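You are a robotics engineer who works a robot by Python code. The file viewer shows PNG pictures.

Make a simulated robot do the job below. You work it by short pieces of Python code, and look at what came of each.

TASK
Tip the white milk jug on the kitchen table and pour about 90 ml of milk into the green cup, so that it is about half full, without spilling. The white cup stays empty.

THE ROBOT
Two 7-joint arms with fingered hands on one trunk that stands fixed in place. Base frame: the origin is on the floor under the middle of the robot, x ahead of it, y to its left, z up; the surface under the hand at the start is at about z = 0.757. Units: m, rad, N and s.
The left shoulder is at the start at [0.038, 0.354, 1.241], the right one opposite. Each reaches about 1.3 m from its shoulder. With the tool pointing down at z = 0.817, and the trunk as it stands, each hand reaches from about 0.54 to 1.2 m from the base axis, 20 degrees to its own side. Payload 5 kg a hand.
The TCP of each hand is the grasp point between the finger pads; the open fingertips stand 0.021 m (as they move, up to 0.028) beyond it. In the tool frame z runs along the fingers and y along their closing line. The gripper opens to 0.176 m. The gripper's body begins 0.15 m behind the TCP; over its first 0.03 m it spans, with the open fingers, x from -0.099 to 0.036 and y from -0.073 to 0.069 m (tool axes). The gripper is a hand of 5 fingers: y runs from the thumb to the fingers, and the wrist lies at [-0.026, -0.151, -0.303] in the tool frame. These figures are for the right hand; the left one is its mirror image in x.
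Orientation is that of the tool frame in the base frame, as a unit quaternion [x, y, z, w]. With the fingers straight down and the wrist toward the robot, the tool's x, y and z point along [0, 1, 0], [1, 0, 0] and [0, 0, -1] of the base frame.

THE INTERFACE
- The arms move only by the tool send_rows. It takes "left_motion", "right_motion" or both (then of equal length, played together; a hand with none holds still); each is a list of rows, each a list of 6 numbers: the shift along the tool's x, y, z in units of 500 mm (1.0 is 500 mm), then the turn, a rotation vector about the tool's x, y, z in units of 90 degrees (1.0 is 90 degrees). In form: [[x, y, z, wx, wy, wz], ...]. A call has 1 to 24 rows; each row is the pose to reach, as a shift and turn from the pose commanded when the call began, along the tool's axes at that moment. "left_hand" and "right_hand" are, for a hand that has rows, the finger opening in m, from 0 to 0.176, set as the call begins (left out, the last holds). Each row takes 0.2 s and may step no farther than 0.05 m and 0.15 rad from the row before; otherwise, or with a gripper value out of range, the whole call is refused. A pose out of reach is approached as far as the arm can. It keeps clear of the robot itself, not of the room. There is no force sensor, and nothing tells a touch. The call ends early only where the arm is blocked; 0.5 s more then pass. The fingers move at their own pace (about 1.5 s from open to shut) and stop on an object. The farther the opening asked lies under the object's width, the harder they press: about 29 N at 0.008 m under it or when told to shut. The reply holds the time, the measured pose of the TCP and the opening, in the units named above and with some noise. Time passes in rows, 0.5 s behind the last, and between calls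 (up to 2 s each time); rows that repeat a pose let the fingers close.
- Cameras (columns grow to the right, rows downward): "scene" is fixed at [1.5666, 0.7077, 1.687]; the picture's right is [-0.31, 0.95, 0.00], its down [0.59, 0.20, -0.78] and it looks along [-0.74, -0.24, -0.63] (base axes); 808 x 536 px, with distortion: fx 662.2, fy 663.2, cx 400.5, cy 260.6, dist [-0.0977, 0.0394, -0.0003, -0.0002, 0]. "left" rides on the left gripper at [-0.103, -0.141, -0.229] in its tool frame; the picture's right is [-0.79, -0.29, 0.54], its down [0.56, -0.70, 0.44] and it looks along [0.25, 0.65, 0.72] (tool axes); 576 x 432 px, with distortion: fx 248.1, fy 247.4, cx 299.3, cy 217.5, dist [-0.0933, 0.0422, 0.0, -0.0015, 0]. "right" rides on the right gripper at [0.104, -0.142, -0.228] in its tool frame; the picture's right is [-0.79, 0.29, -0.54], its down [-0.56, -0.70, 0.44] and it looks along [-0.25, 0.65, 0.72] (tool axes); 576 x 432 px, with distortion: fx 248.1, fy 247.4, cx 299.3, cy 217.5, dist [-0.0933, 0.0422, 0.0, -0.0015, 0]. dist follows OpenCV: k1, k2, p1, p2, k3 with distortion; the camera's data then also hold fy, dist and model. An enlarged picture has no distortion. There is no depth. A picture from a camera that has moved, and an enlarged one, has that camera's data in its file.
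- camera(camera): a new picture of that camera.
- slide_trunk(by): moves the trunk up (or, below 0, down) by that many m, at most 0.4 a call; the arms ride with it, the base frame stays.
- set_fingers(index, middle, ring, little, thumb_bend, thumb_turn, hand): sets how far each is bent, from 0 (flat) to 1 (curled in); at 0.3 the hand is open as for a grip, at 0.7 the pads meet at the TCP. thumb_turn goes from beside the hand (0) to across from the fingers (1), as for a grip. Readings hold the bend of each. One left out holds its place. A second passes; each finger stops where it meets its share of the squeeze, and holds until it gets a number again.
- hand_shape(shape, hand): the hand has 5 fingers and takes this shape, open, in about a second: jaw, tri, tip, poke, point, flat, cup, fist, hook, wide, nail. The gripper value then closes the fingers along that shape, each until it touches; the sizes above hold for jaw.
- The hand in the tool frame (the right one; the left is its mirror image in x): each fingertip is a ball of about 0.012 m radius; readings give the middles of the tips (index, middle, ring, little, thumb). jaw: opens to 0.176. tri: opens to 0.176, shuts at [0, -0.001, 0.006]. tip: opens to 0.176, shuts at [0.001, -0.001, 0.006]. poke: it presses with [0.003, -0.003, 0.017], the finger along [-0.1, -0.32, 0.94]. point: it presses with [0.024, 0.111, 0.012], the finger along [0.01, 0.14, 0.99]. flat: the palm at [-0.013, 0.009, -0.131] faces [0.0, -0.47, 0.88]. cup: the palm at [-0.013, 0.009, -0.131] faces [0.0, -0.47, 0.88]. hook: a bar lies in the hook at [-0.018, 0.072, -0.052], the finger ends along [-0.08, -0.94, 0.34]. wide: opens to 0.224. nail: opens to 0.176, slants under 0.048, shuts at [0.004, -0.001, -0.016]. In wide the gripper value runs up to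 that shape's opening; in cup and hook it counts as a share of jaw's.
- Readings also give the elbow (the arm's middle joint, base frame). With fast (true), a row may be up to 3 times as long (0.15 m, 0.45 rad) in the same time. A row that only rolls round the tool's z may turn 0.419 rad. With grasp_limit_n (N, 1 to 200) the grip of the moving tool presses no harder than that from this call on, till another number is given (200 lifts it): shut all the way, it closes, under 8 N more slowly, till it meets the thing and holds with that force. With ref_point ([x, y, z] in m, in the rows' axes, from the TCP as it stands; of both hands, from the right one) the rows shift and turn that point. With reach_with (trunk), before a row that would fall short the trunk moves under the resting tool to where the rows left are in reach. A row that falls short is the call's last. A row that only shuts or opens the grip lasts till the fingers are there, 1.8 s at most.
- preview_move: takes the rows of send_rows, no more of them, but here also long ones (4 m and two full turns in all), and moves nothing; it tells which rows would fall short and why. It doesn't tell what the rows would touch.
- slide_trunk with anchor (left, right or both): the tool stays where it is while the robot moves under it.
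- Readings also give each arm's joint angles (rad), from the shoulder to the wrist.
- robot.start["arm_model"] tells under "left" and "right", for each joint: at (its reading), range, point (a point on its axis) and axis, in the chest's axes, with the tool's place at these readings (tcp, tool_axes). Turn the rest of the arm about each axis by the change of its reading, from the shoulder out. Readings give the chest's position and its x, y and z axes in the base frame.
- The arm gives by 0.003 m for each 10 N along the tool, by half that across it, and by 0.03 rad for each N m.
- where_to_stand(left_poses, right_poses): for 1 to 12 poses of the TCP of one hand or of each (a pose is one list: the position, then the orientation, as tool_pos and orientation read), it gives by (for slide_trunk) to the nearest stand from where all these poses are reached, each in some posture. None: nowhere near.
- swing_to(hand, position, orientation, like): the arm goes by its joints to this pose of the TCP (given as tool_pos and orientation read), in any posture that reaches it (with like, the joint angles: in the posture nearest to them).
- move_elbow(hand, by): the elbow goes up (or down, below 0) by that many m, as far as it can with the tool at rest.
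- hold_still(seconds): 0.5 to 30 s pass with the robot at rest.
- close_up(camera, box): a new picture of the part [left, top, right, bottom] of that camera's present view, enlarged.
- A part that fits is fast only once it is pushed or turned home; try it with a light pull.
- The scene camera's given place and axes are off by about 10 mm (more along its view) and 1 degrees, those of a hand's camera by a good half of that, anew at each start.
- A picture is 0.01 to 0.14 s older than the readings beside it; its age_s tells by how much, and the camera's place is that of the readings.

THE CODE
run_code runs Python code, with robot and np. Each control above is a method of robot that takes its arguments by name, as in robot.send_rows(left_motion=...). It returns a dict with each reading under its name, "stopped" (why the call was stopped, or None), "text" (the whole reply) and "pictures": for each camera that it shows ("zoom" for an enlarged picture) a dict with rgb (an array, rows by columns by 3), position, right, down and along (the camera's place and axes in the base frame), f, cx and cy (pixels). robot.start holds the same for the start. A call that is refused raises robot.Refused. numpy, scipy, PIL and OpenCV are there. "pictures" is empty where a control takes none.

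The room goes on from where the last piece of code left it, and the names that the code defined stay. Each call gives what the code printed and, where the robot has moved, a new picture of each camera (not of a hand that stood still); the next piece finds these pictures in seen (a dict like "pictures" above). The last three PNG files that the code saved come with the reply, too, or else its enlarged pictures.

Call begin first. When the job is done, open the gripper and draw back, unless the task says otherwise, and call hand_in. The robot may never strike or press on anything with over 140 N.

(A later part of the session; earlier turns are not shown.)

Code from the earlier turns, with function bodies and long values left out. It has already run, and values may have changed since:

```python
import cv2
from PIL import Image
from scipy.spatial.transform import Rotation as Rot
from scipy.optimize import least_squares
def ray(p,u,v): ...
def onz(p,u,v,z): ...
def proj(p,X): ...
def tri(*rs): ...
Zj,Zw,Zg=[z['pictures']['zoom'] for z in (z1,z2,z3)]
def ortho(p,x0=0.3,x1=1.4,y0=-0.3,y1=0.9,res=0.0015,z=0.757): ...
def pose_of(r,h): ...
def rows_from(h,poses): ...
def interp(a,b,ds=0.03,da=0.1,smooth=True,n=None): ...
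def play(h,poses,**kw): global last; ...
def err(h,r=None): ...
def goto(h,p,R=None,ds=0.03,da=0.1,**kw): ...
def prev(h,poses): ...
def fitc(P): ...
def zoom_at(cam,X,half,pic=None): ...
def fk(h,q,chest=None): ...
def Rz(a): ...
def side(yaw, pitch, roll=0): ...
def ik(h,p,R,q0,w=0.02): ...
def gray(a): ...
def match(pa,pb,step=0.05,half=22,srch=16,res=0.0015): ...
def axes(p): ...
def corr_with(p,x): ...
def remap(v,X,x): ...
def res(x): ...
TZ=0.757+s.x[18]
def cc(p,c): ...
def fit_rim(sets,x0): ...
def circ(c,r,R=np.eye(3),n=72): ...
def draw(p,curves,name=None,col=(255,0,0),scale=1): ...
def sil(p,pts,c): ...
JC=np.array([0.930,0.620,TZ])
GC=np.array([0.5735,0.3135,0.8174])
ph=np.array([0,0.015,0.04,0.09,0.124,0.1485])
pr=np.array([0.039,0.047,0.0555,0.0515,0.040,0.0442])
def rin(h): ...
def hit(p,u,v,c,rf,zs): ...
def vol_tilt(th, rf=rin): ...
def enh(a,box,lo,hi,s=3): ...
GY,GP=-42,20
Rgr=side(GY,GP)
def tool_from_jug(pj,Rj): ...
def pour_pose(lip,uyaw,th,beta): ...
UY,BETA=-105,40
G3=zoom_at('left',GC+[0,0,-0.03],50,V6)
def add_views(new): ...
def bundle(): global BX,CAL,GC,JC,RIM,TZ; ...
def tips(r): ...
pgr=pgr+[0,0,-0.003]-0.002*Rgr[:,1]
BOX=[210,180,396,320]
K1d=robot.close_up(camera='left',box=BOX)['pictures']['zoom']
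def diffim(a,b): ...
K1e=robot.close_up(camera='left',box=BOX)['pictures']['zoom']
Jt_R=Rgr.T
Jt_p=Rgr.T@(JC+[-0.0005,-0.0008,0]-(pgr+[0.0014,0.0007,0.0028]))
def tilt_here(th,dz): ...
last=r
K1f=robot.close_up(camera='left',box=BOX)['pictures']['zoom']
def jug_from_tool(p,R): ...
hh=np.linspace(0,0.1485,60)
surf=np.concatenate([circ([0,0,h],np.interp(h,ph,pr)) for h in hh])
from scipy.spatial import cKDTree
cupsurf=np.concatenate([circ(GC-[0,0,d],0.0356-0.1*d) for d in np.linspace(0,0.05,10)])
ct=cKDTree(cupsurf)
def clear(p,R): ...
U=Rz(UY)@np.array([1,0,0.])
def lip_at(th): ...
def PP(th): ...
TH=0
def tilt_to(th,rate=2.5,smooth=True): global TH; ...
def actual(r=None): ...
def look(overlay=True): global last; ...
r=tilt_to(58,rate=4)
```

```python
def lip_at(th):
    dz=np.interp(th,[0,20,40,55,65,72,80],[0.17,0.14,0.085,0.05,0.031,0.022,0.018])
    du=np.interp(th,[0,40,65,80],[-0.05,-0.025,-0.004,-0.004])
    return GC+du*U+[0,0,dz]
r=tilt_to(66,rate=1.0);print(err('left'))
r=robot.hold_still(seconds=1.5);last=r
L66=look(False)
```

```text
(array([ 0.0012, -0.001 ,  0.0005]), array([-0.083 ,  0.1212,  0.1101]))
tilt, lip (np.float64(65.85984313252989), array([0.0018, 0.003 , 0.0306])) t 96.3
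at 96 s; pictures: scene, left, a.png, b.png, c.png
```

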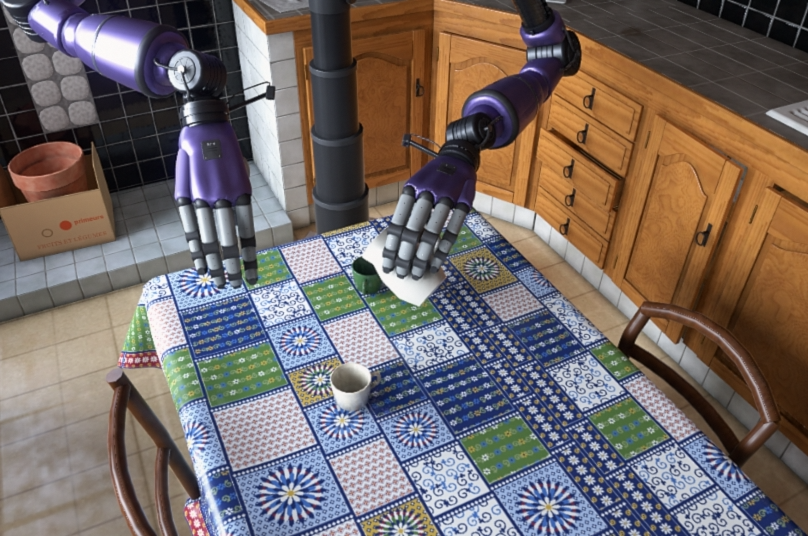

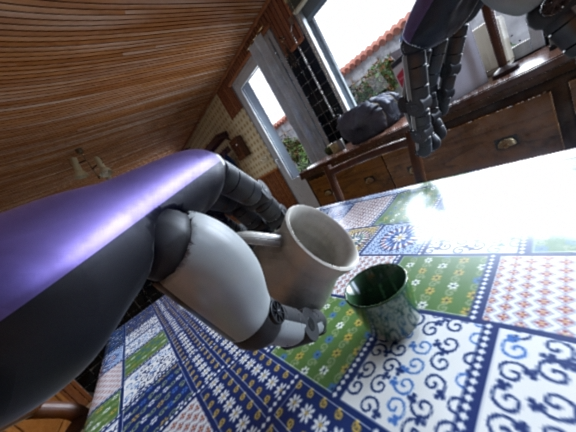

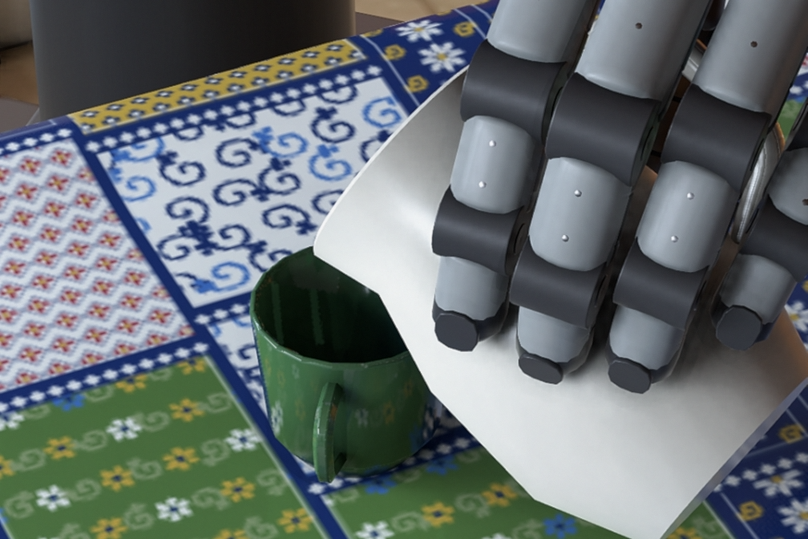

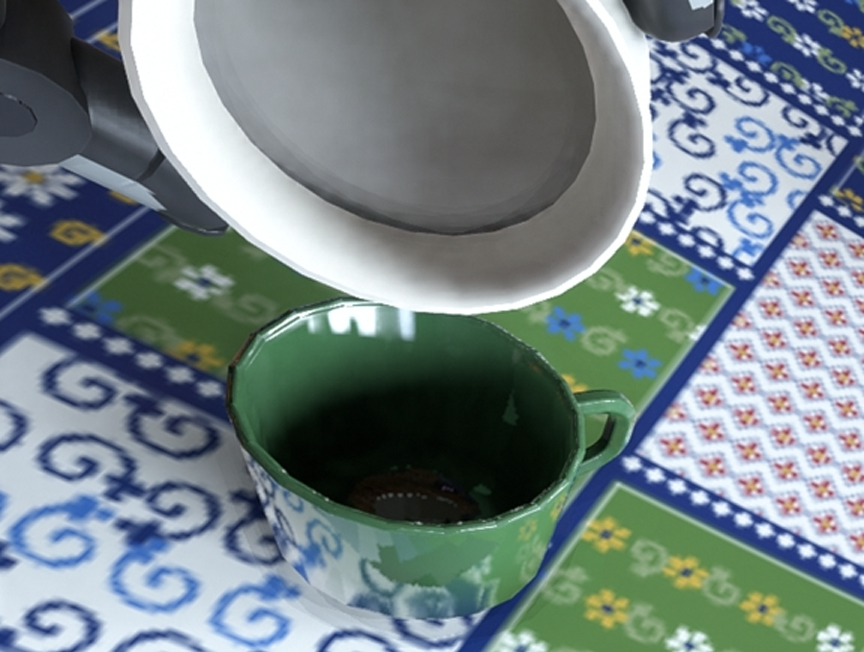

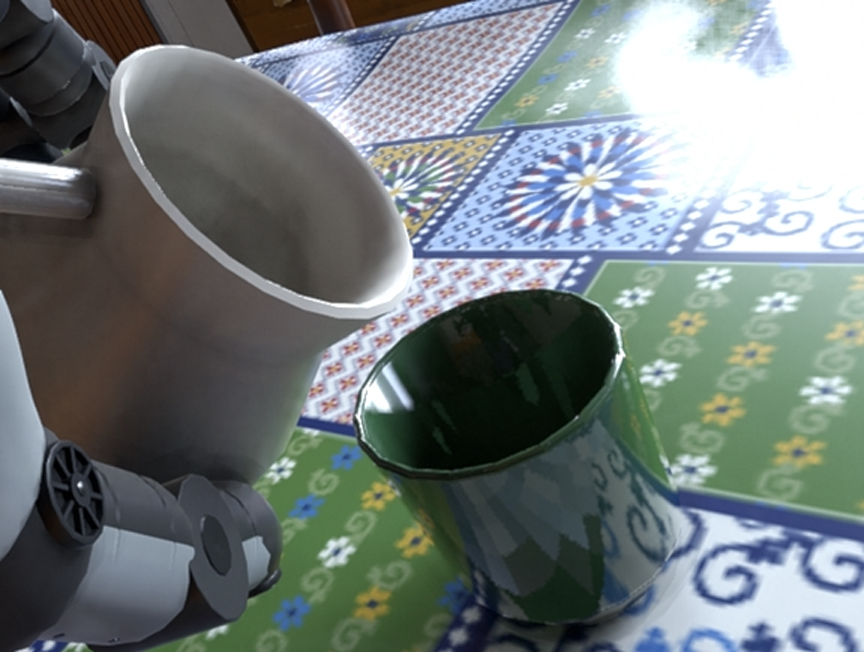

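```python
r=tilt_to(70,rate=0.6);print(err('left'))
r=robot.hold_still(seconds=1.0);last=r
L70=look(False)
```

```text
(array([-0.0002, -0.0009,  0.0024]), array([ 0.0432,  0.145 , -0.0393]))
tilt, lip (np.float64(69.95278410873578), array([0.0012, 0.0029, 0.0271])) t 99.8
at 100 s; pictures: scene, left, a.png, b.png, c.png
```

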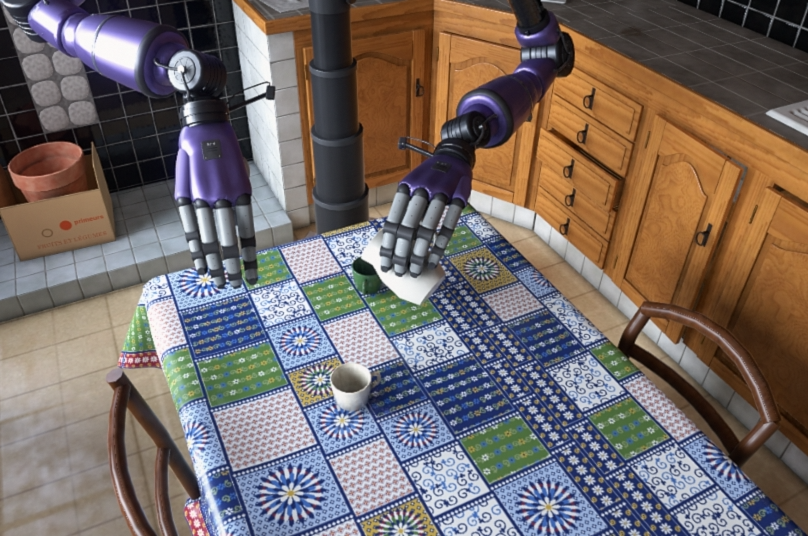

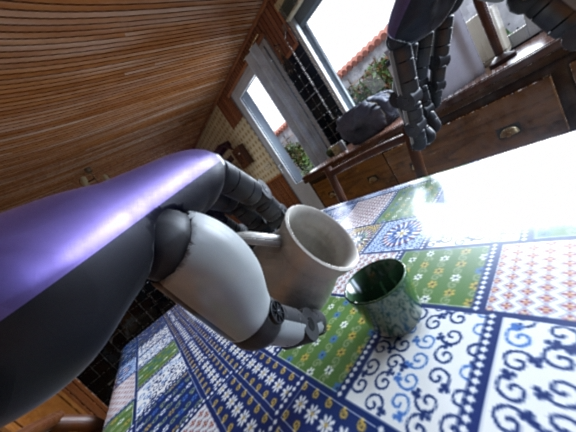

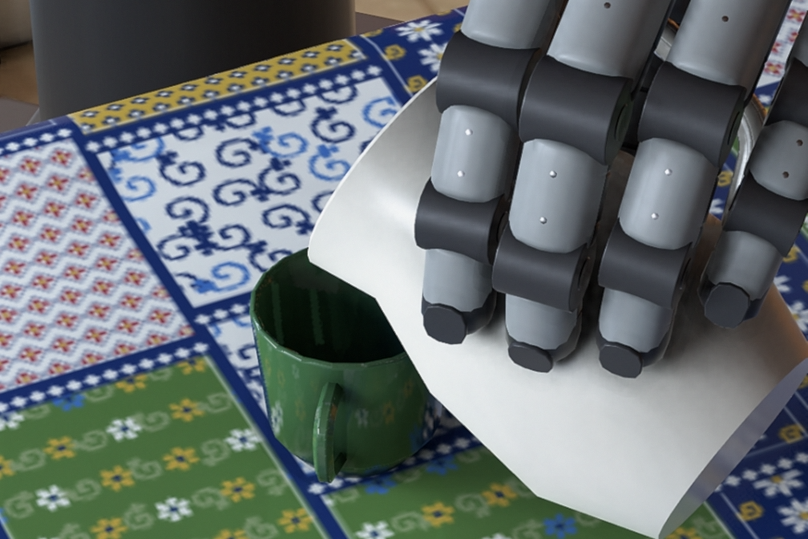

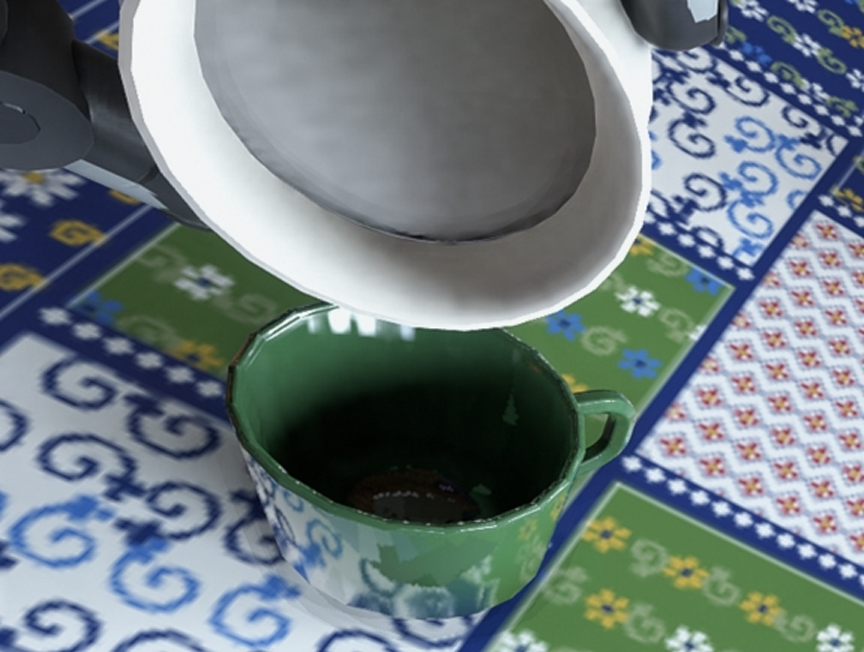

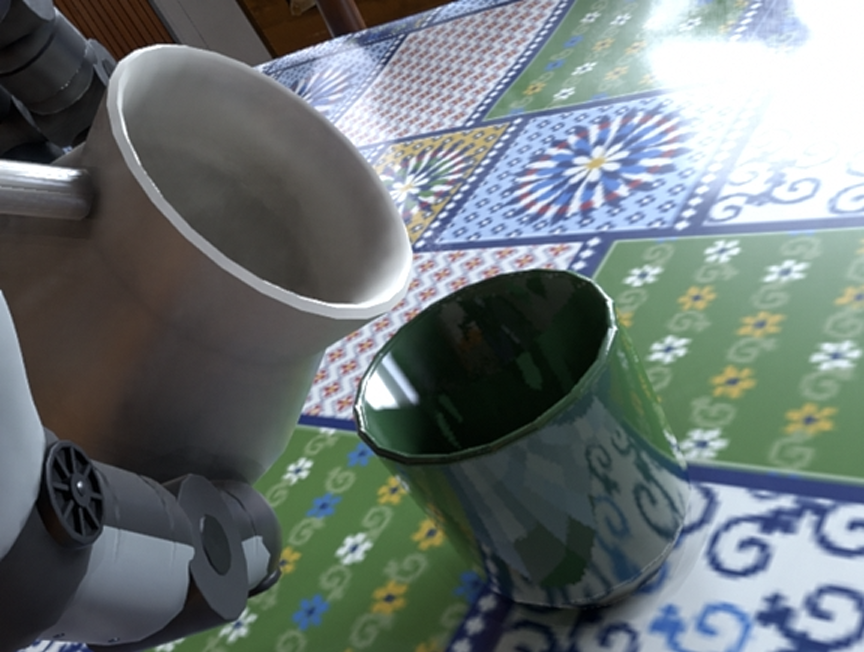

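```python
r=tilt_to(72.5,rate=0.5);print(err('left'))
r=robot.hold_still(seconds=1.0);last=r
L72=look(False)
```

```text
(array([-0.0001,  0.0003,  0.0029]), array([ 0.1543,  0.1507, -0.1846]))
tilt, lip (np.float64(72.74453910772309), array([0.001 , 0.0041, 0.0243])) t 103.2
at 103 s; pictures: scene, left, a.png, b.png, c.png
```

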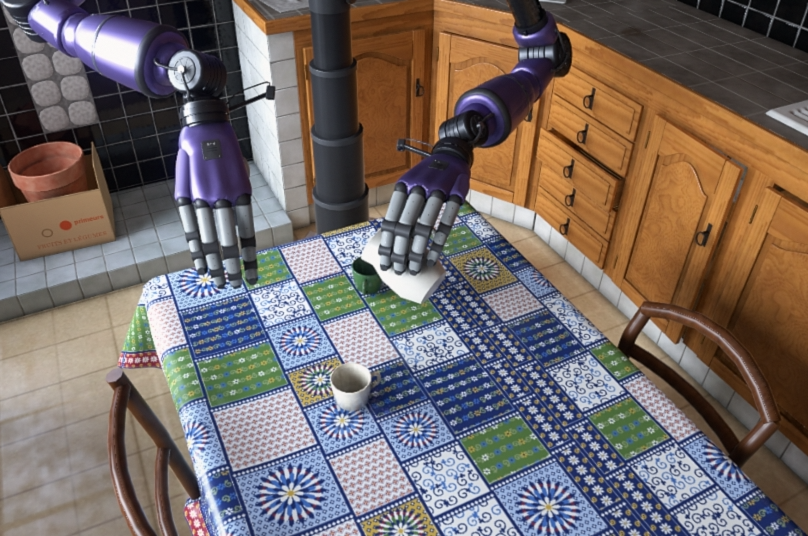

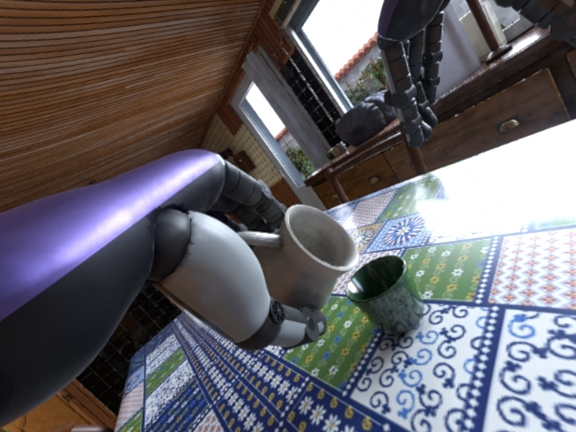

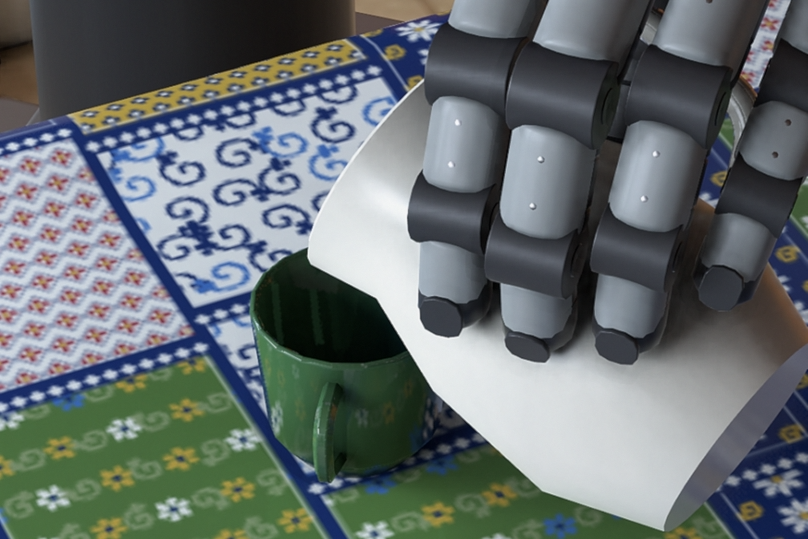

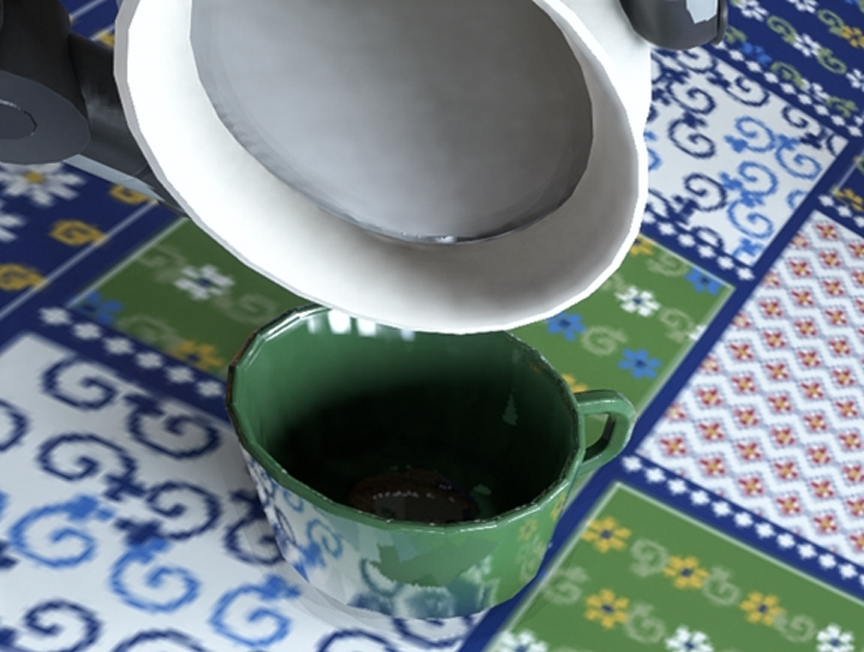

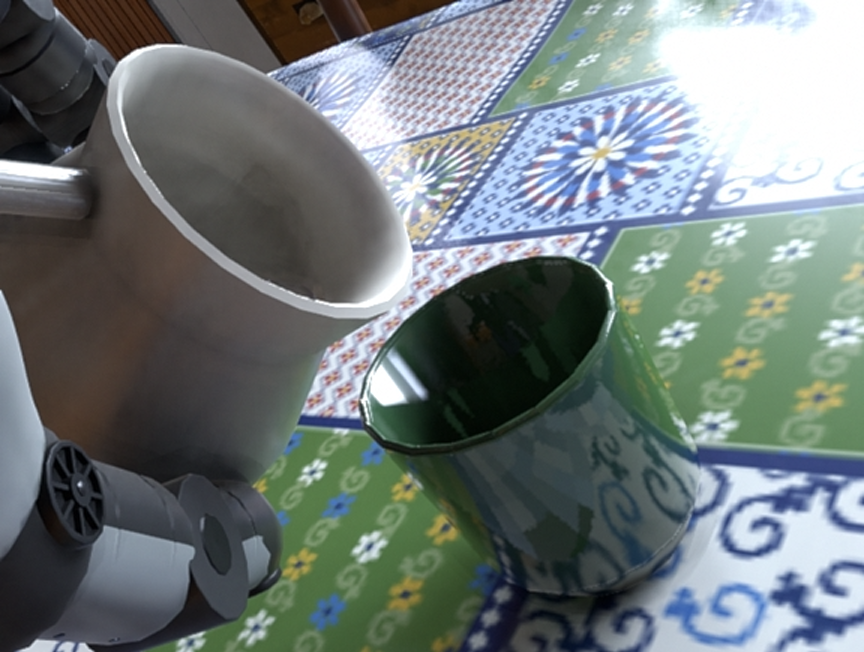

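```python
def rz(): return cc(robot.close_up(camera='right',box=[65,95,185,185])['pictures']['zoom'],'right')
def lz(): return cc(robot.close_up(camera='left',box=[310,235,430,325])['pictures']['zoom'],'left')
r=tilt_to(75,rate=0.5);print(err('left'),actual())
a=rz();b=lz()
r=robot.hold_still(seconds=1.5);last=r
c=rz();d=lz()
Image.fromarray(np.vstack([np.hstack([a['rgb'],b['rgb']]),np.hstack([c['rgb'],d['rgb']])])).save('a.png');print(actual(),r['time_s'])
```

```text
(array([0.0007, 0.0006, 0.0031]), array([0.0326, 0.2416, 0.1039])) (np.float64(74.9693589857901), array([0.0017, 0.0044, 0.0237]))
(np.float64(74.9693589857901), array([0.0015, 0.0044, 0.0236])) 107.1
at 107 s; pictures: scene, a.png
```

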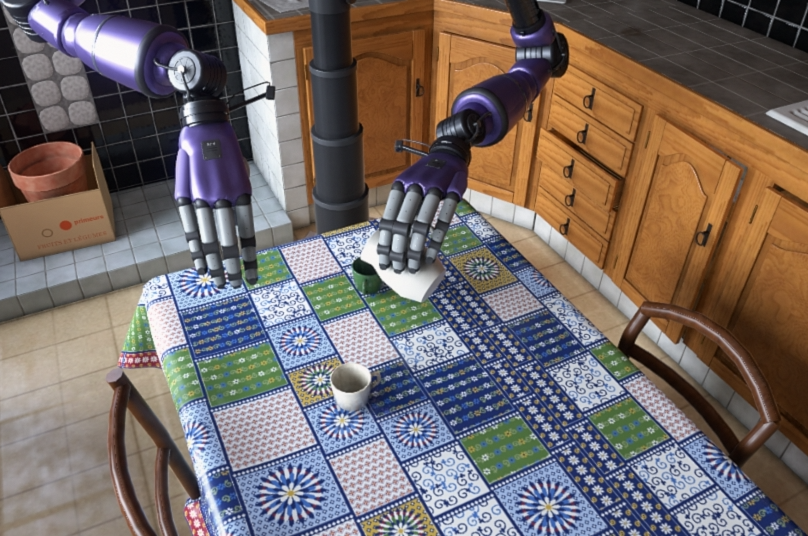

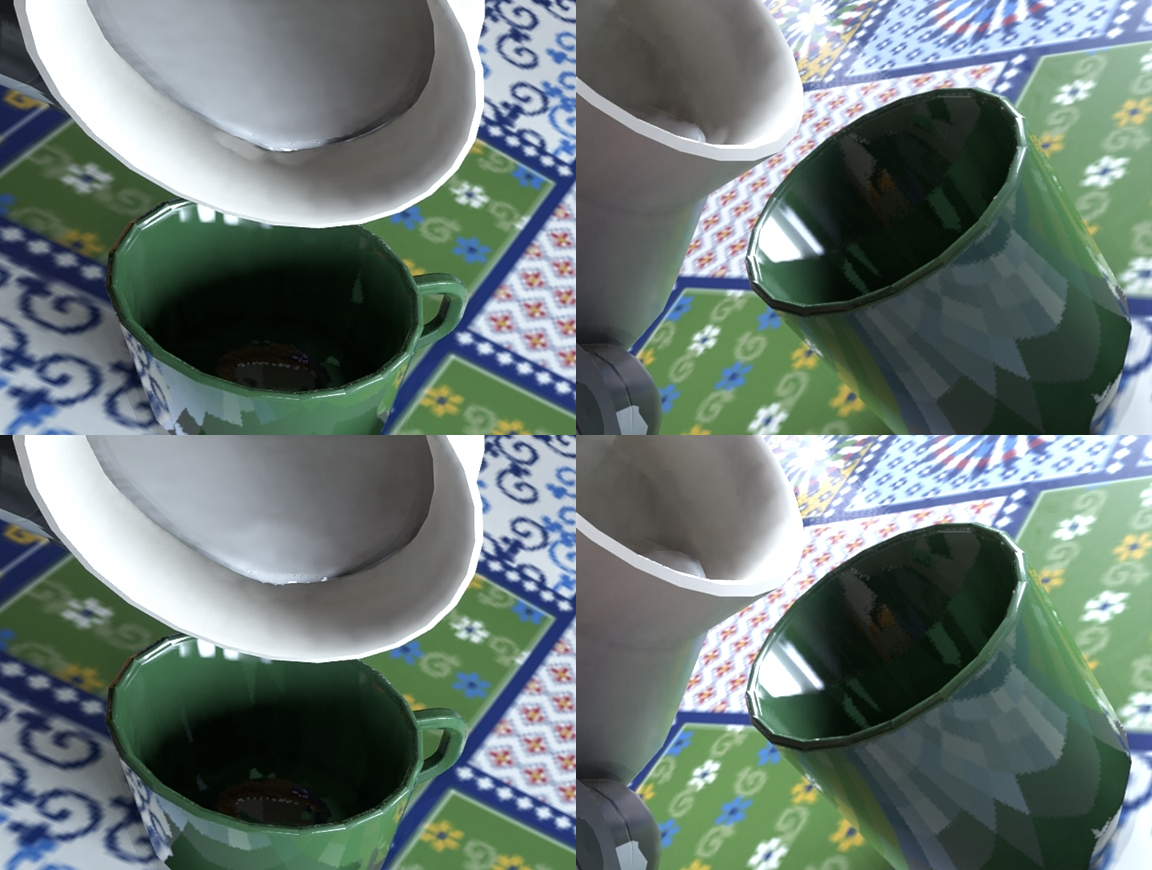

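```python
def step(th,rate=0.5,hold=1.5):
    global last,shots
    r=tilt_to(th,rate=rate);print(err('left'),actual(),r['time_s'])
    a=rz();b=lz()
    r=robot.hold_still(seconds=hold);last=r
    c=rz();d=lz();shots=(a,b,c,d)
    Image.fromarray(np.vstack([np.hstack([a['rgb'],b['rgb']]),np.hstack([c['rgb'],d['rgb']])])).save('a.png');print(actual(),r['time_s'])
step(76.5)
```

```text
(array([-0.0003, -0.0005,  0.0017]), array([-0.1173,  0.1674,  0.0436])) (np.float64(76.34350511446388), array([0.0008, 0.0033, 0.0217])) 108.4
(np.float64(76.34350511446388), array([0.0007, 0.0032, 0.0217])) 110.6
at 111 s; pictures: scene, a.png
```

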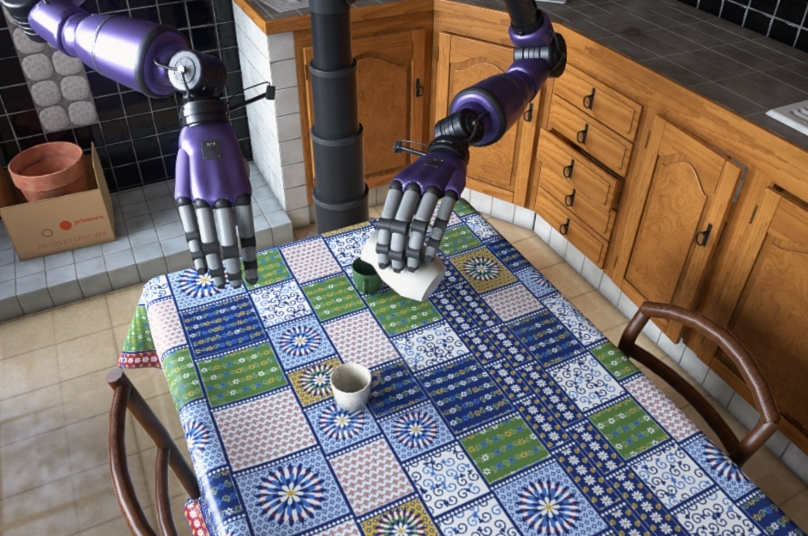

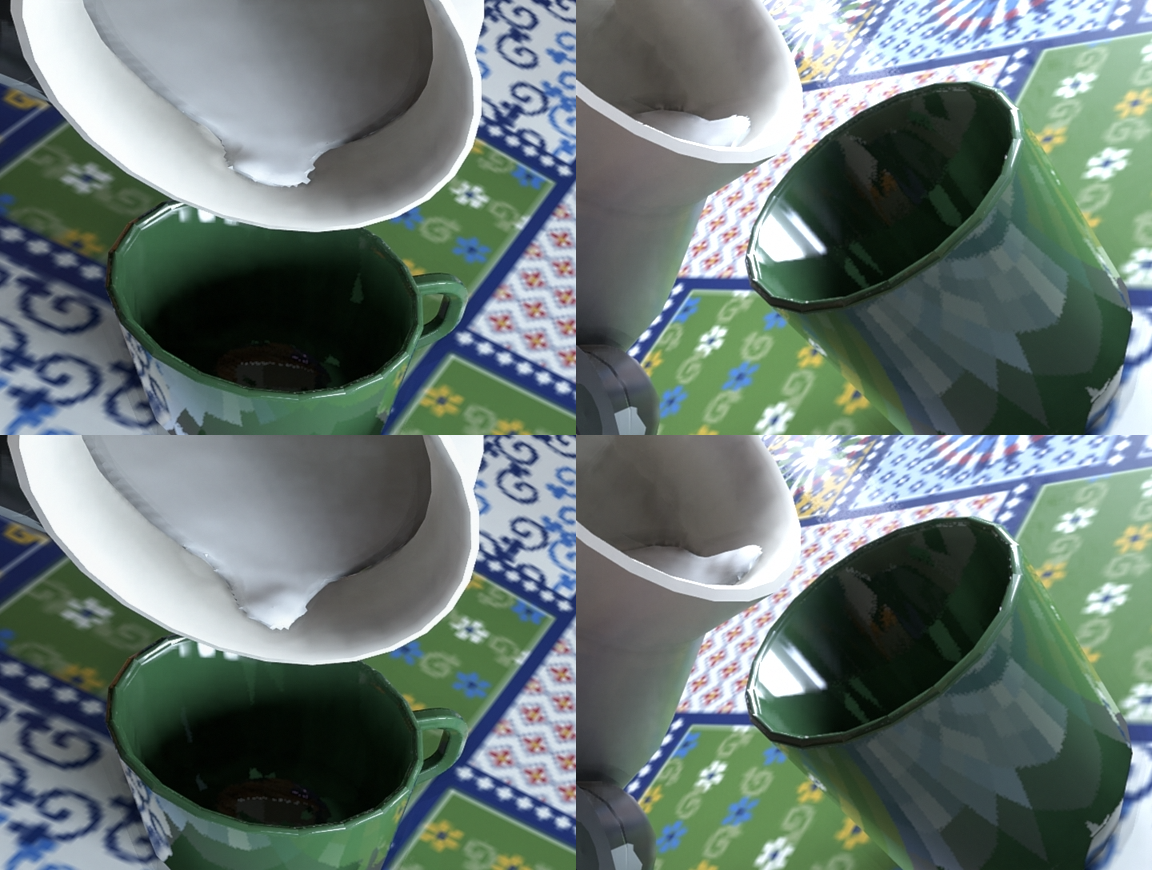

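```python
step(78.5)
```

```text
(array([-0.0001, -0.0001,  0.0011]), array([0.0374, 0.0221, 0.1695])) (np.float64(78.53045035345451), array([0.0011, 0.0037, 0.0198])) 112.1
(np.float64(78.53045035345451), array([0.0012, 0.0035, 0.0199])) 114.3
at 115 s; pictures: scene, a.png
```

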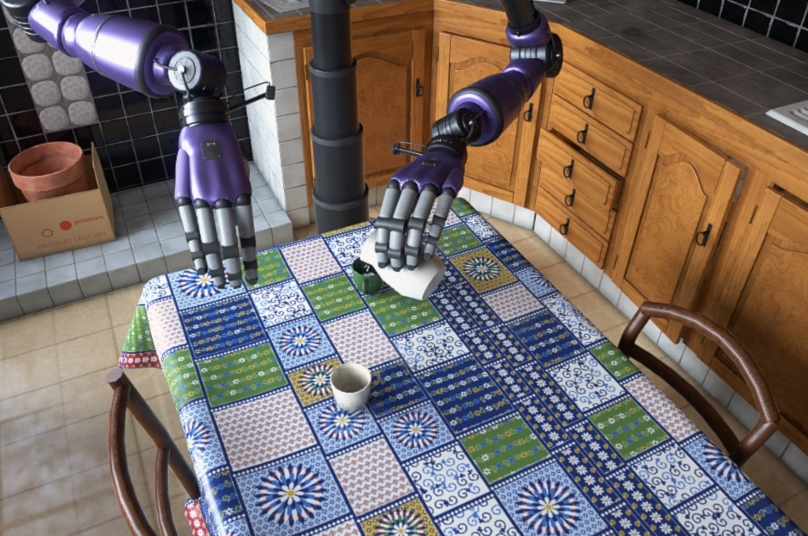

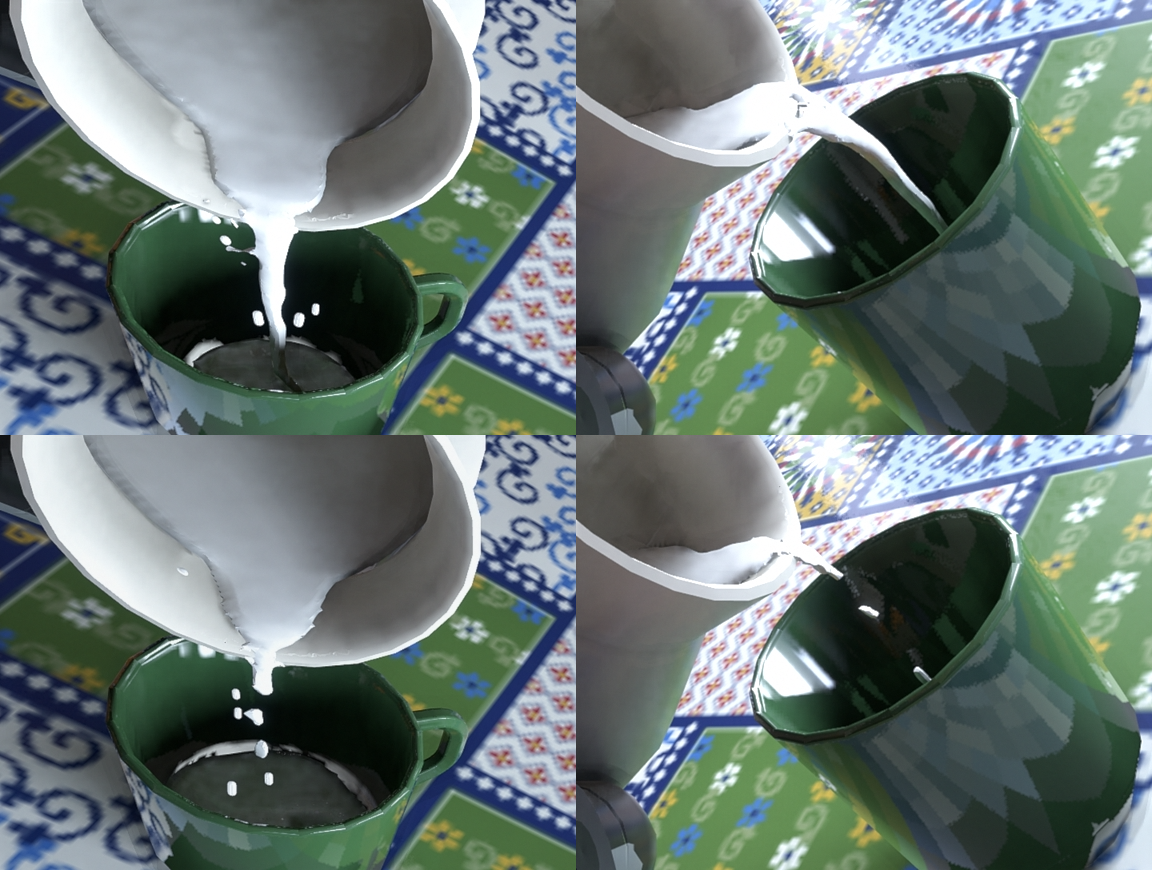

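```python
def cupzoom():
    return cc(robot.close_up(camera='right',box=[78,125,166,191])['pictures']['zoom'],'right')
C1=cupzoom()
def rcup(h): return np.interp(h,[0.003,0.008,0.02,0.061],[0.018,0.026,0.029,0.033])
draw(C1,[circ([*GC[:2],TZ+h],rcup(h)) for h in (0.01,0.02,0.03,0.04,0.061)],'a.png',scale=2)
# outer silhouettes from the earlier side views
print(sil(cc(G3,'left'),[(u/2,v/2) for u,v in [(612,150),(660,212),(720,290),(770,360),(805,410),(828,480)]],GC))
print(sil(cc(G3,'left'),[(u/2,v/2) for u,v in [(175,470),(240,530),(310,590),(380,645),(440,690)]],GC))
Image.fromarray(np.hstack([cv2.resize(G3['rgb'],None,fx=1.5,fy=1.5),cv2.resize(Zg['rgb'][120:410,250:540],(652,652))])).save('b.png')
print(last['time_s'])
```

```text
[[ 0.052   0.0348]
 [ 0.0408  0.0337]
 [ 0.0267  0.0324]
 [ 0.0141  0.0308]
 [ 0.0051  0.0296]
 [-0.0056  0.0253]]
[[0.061  0.0357]
 [0.0485 0.0353]
 [0.0353 0.0344]
 [0.0224 0.0331]
 [0.0114 0.0317]]
114.3
at 117 s; pictures: a.png, b.png
```

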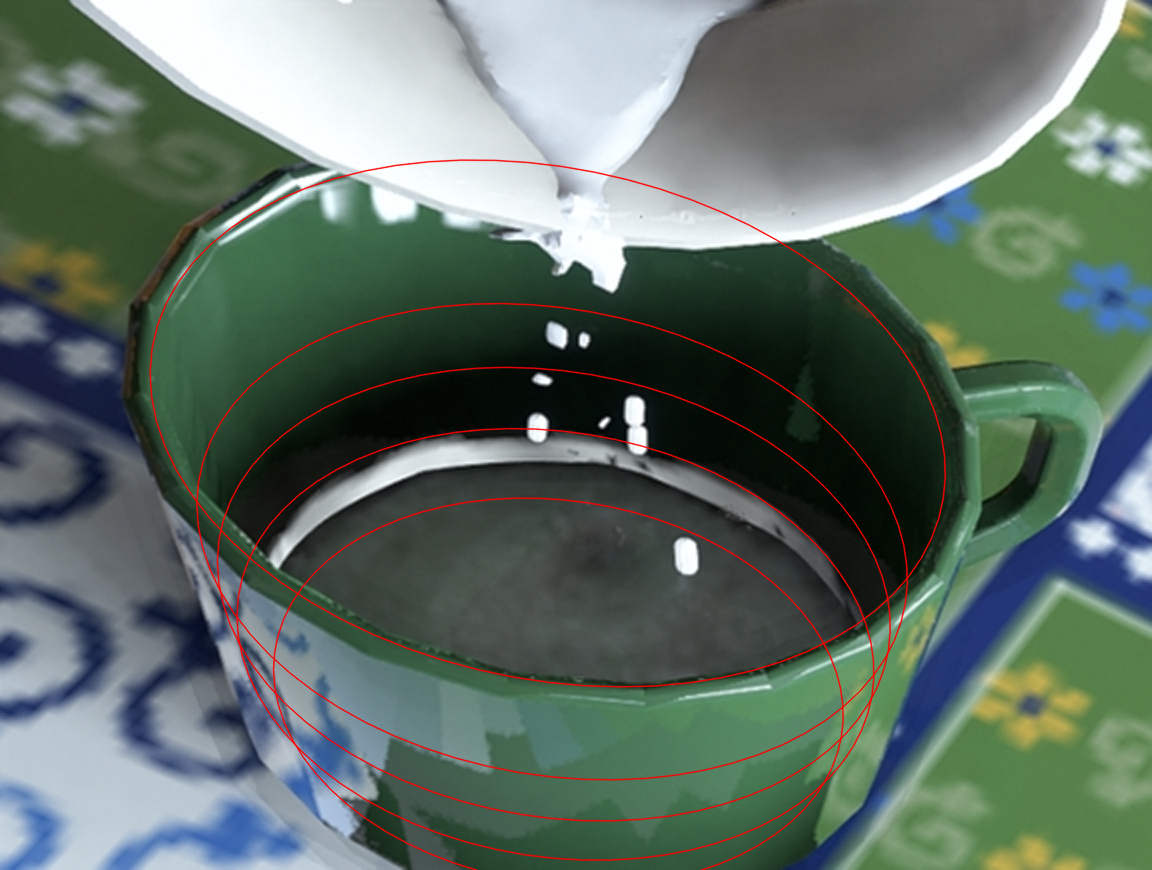

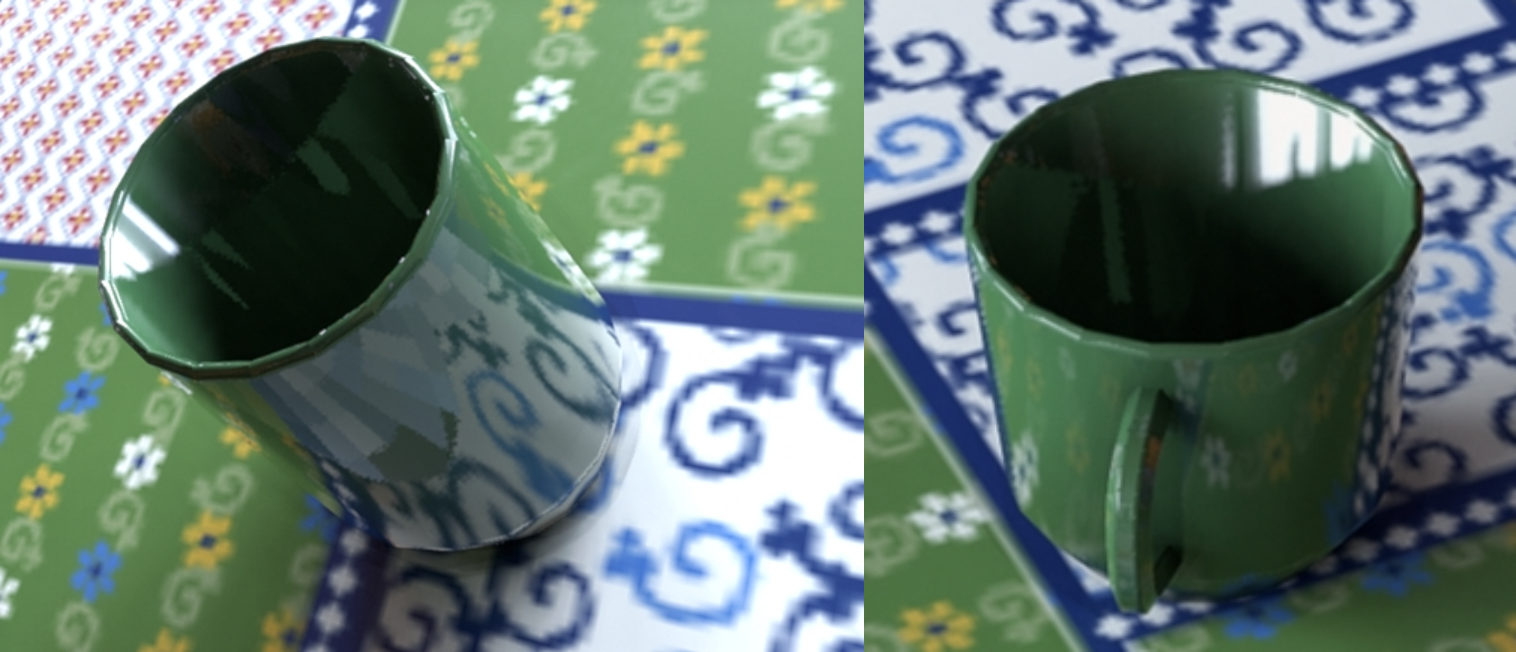

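```python
def rcup(h): return np.interp(h,[0.004,0.007,0.011,0.024,0.045,0.061],[0.020,0.0265,0.0285,0.0302,0.032,0.033])
def vcup(L):
    h=np.arange(0.004,L,0.0001);return np.sum(np.pi*rcup(h)**2)*0.0001*1e6
print([(L,round(vcup(L/1000))) for L in (15,20,25,30,33,35,36,37,38,40,61)])
step(80.2,hold=2.5)
C2=cupzoom()
draw(C2,[circ([*GC[:2],TZ+h],rcup(h)) for h in (0.02,0.03,0.04,0.061)],'b.png',scale=2)
```

```text
[(15, 25), (20, 38), (25, 53), (30, 67), (33, 76), (35, 82), (36, 85), (37, 88), (38, 91), (40, 98), (61, 167)]
(array([ 0.0001, -0.0004,  0.0012]), array([-0.1484,  0.1475,  0.1643])) (np.float64(80.01861439963393), array([0.0013, 0.0033, 0.0194])) 120.9
(np.float64(80.10980137535996), array([0.0012, 0.0032, 0.0198])) 124.2
at 126 s; pictures: scene, a.png, b.png
```

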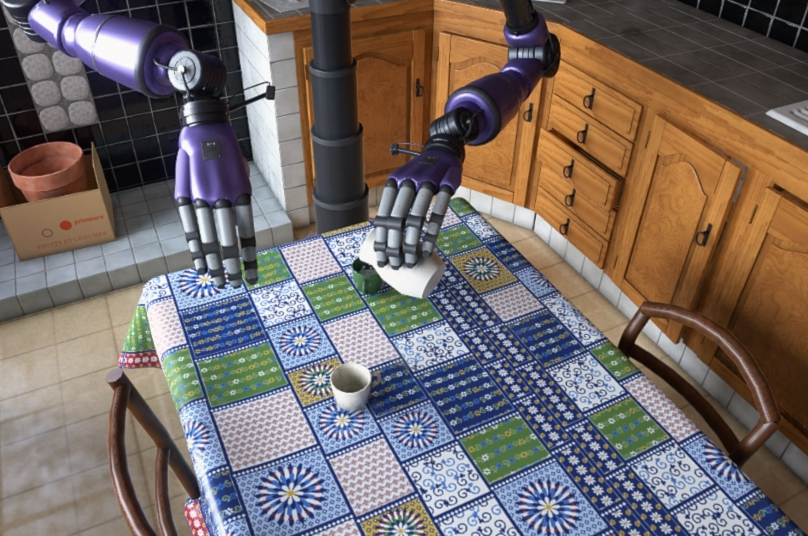

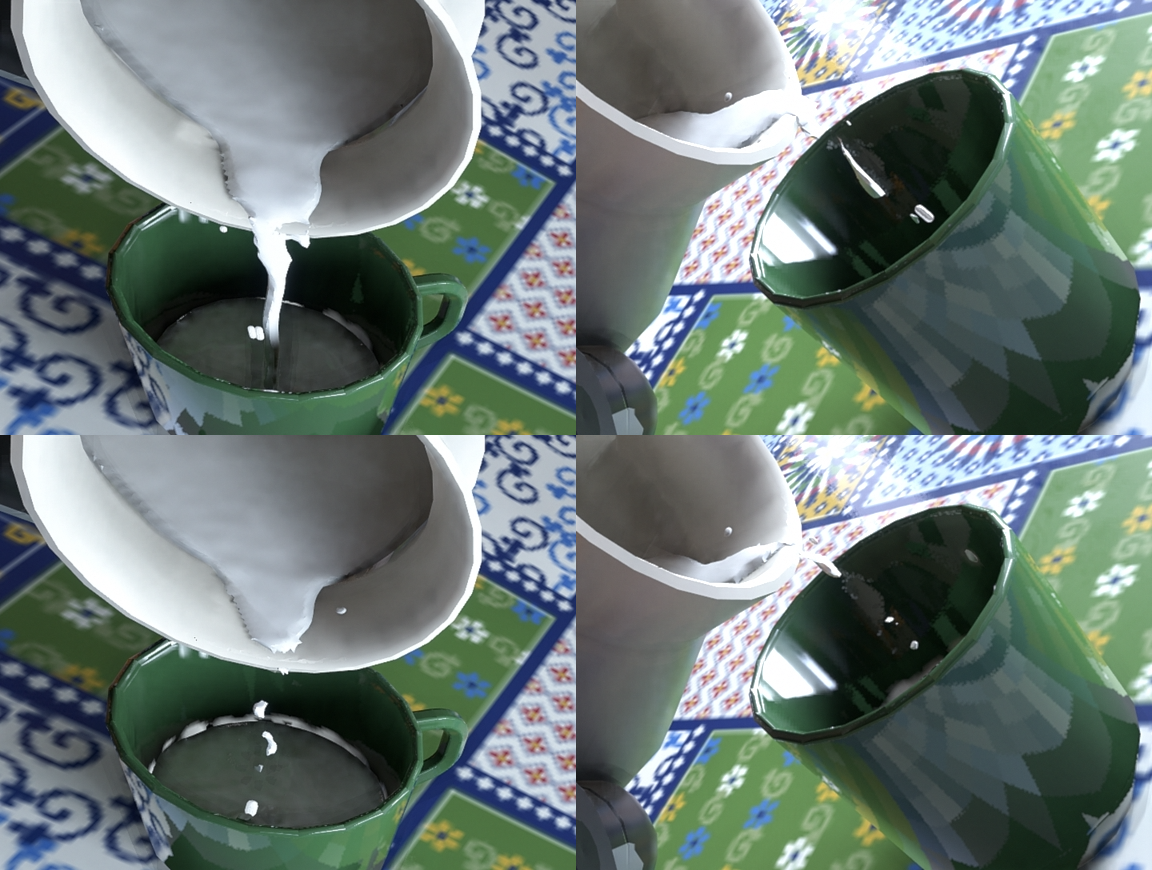

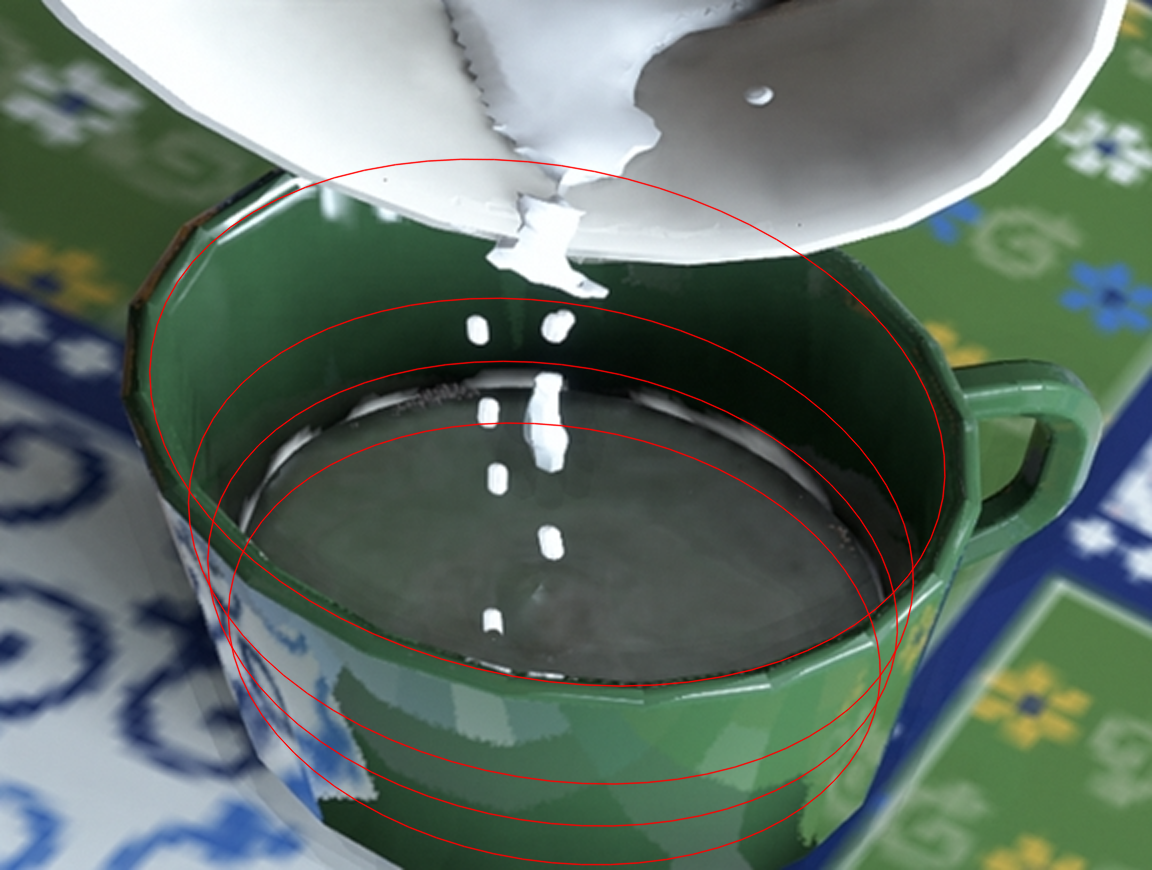

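```python
def fit_level(p,pts,sc=2):
    pts=[((u+.5)/sc-.5,(v+.5)/sc-.5) for u,v in pts]
    f=lambda x:[np.hypot(*(onz(p,u,v,TZ+x[0])-GC)[:2])-x[1] for u,v in pts]
    s=least_squares(f,[0.03,0.03]);return s.x,np.std(s.fun)
print(fit_level(C2,[(247,535),(270,485),(310,445),(370,412),(440,395),(520,387),(600,392),(670,413),(740,445),(800,487),(850,540),(880,595)]))
r=tilt_to(81.4,rate=0.5);print(actual(),r['time_s'])
r=robot.hold_still(seconds=1.5);last=r
a=rz()
r=tilt_to(75,rate=1.2);print(actual(),r['time_s'])
r=robot.hold_still(seconds=2);last=r
C3=cupzoom();b=lz()
Image.fromarray(np.hstack([a['rgb'],b['rgb']])).save('a.png')
draw(C3,[circ([*GC[:2],TZ+h],rcup(h)) for h in (0.03,0.04,0.061)],'b.png',scale=2)
```

```text
(array([0.0279, 0.0288]), np.float64(0.0004322400273683413))
(np.float64(81.1731934762097), array([0.0015, 0.0038, 0.0204])) 129.4
(np.float64(75.20559327354549), array([0.0008, 0.0048, 0.0237])) 133.0
at 135 s; pictures: scene, left, a.png, b.png
```

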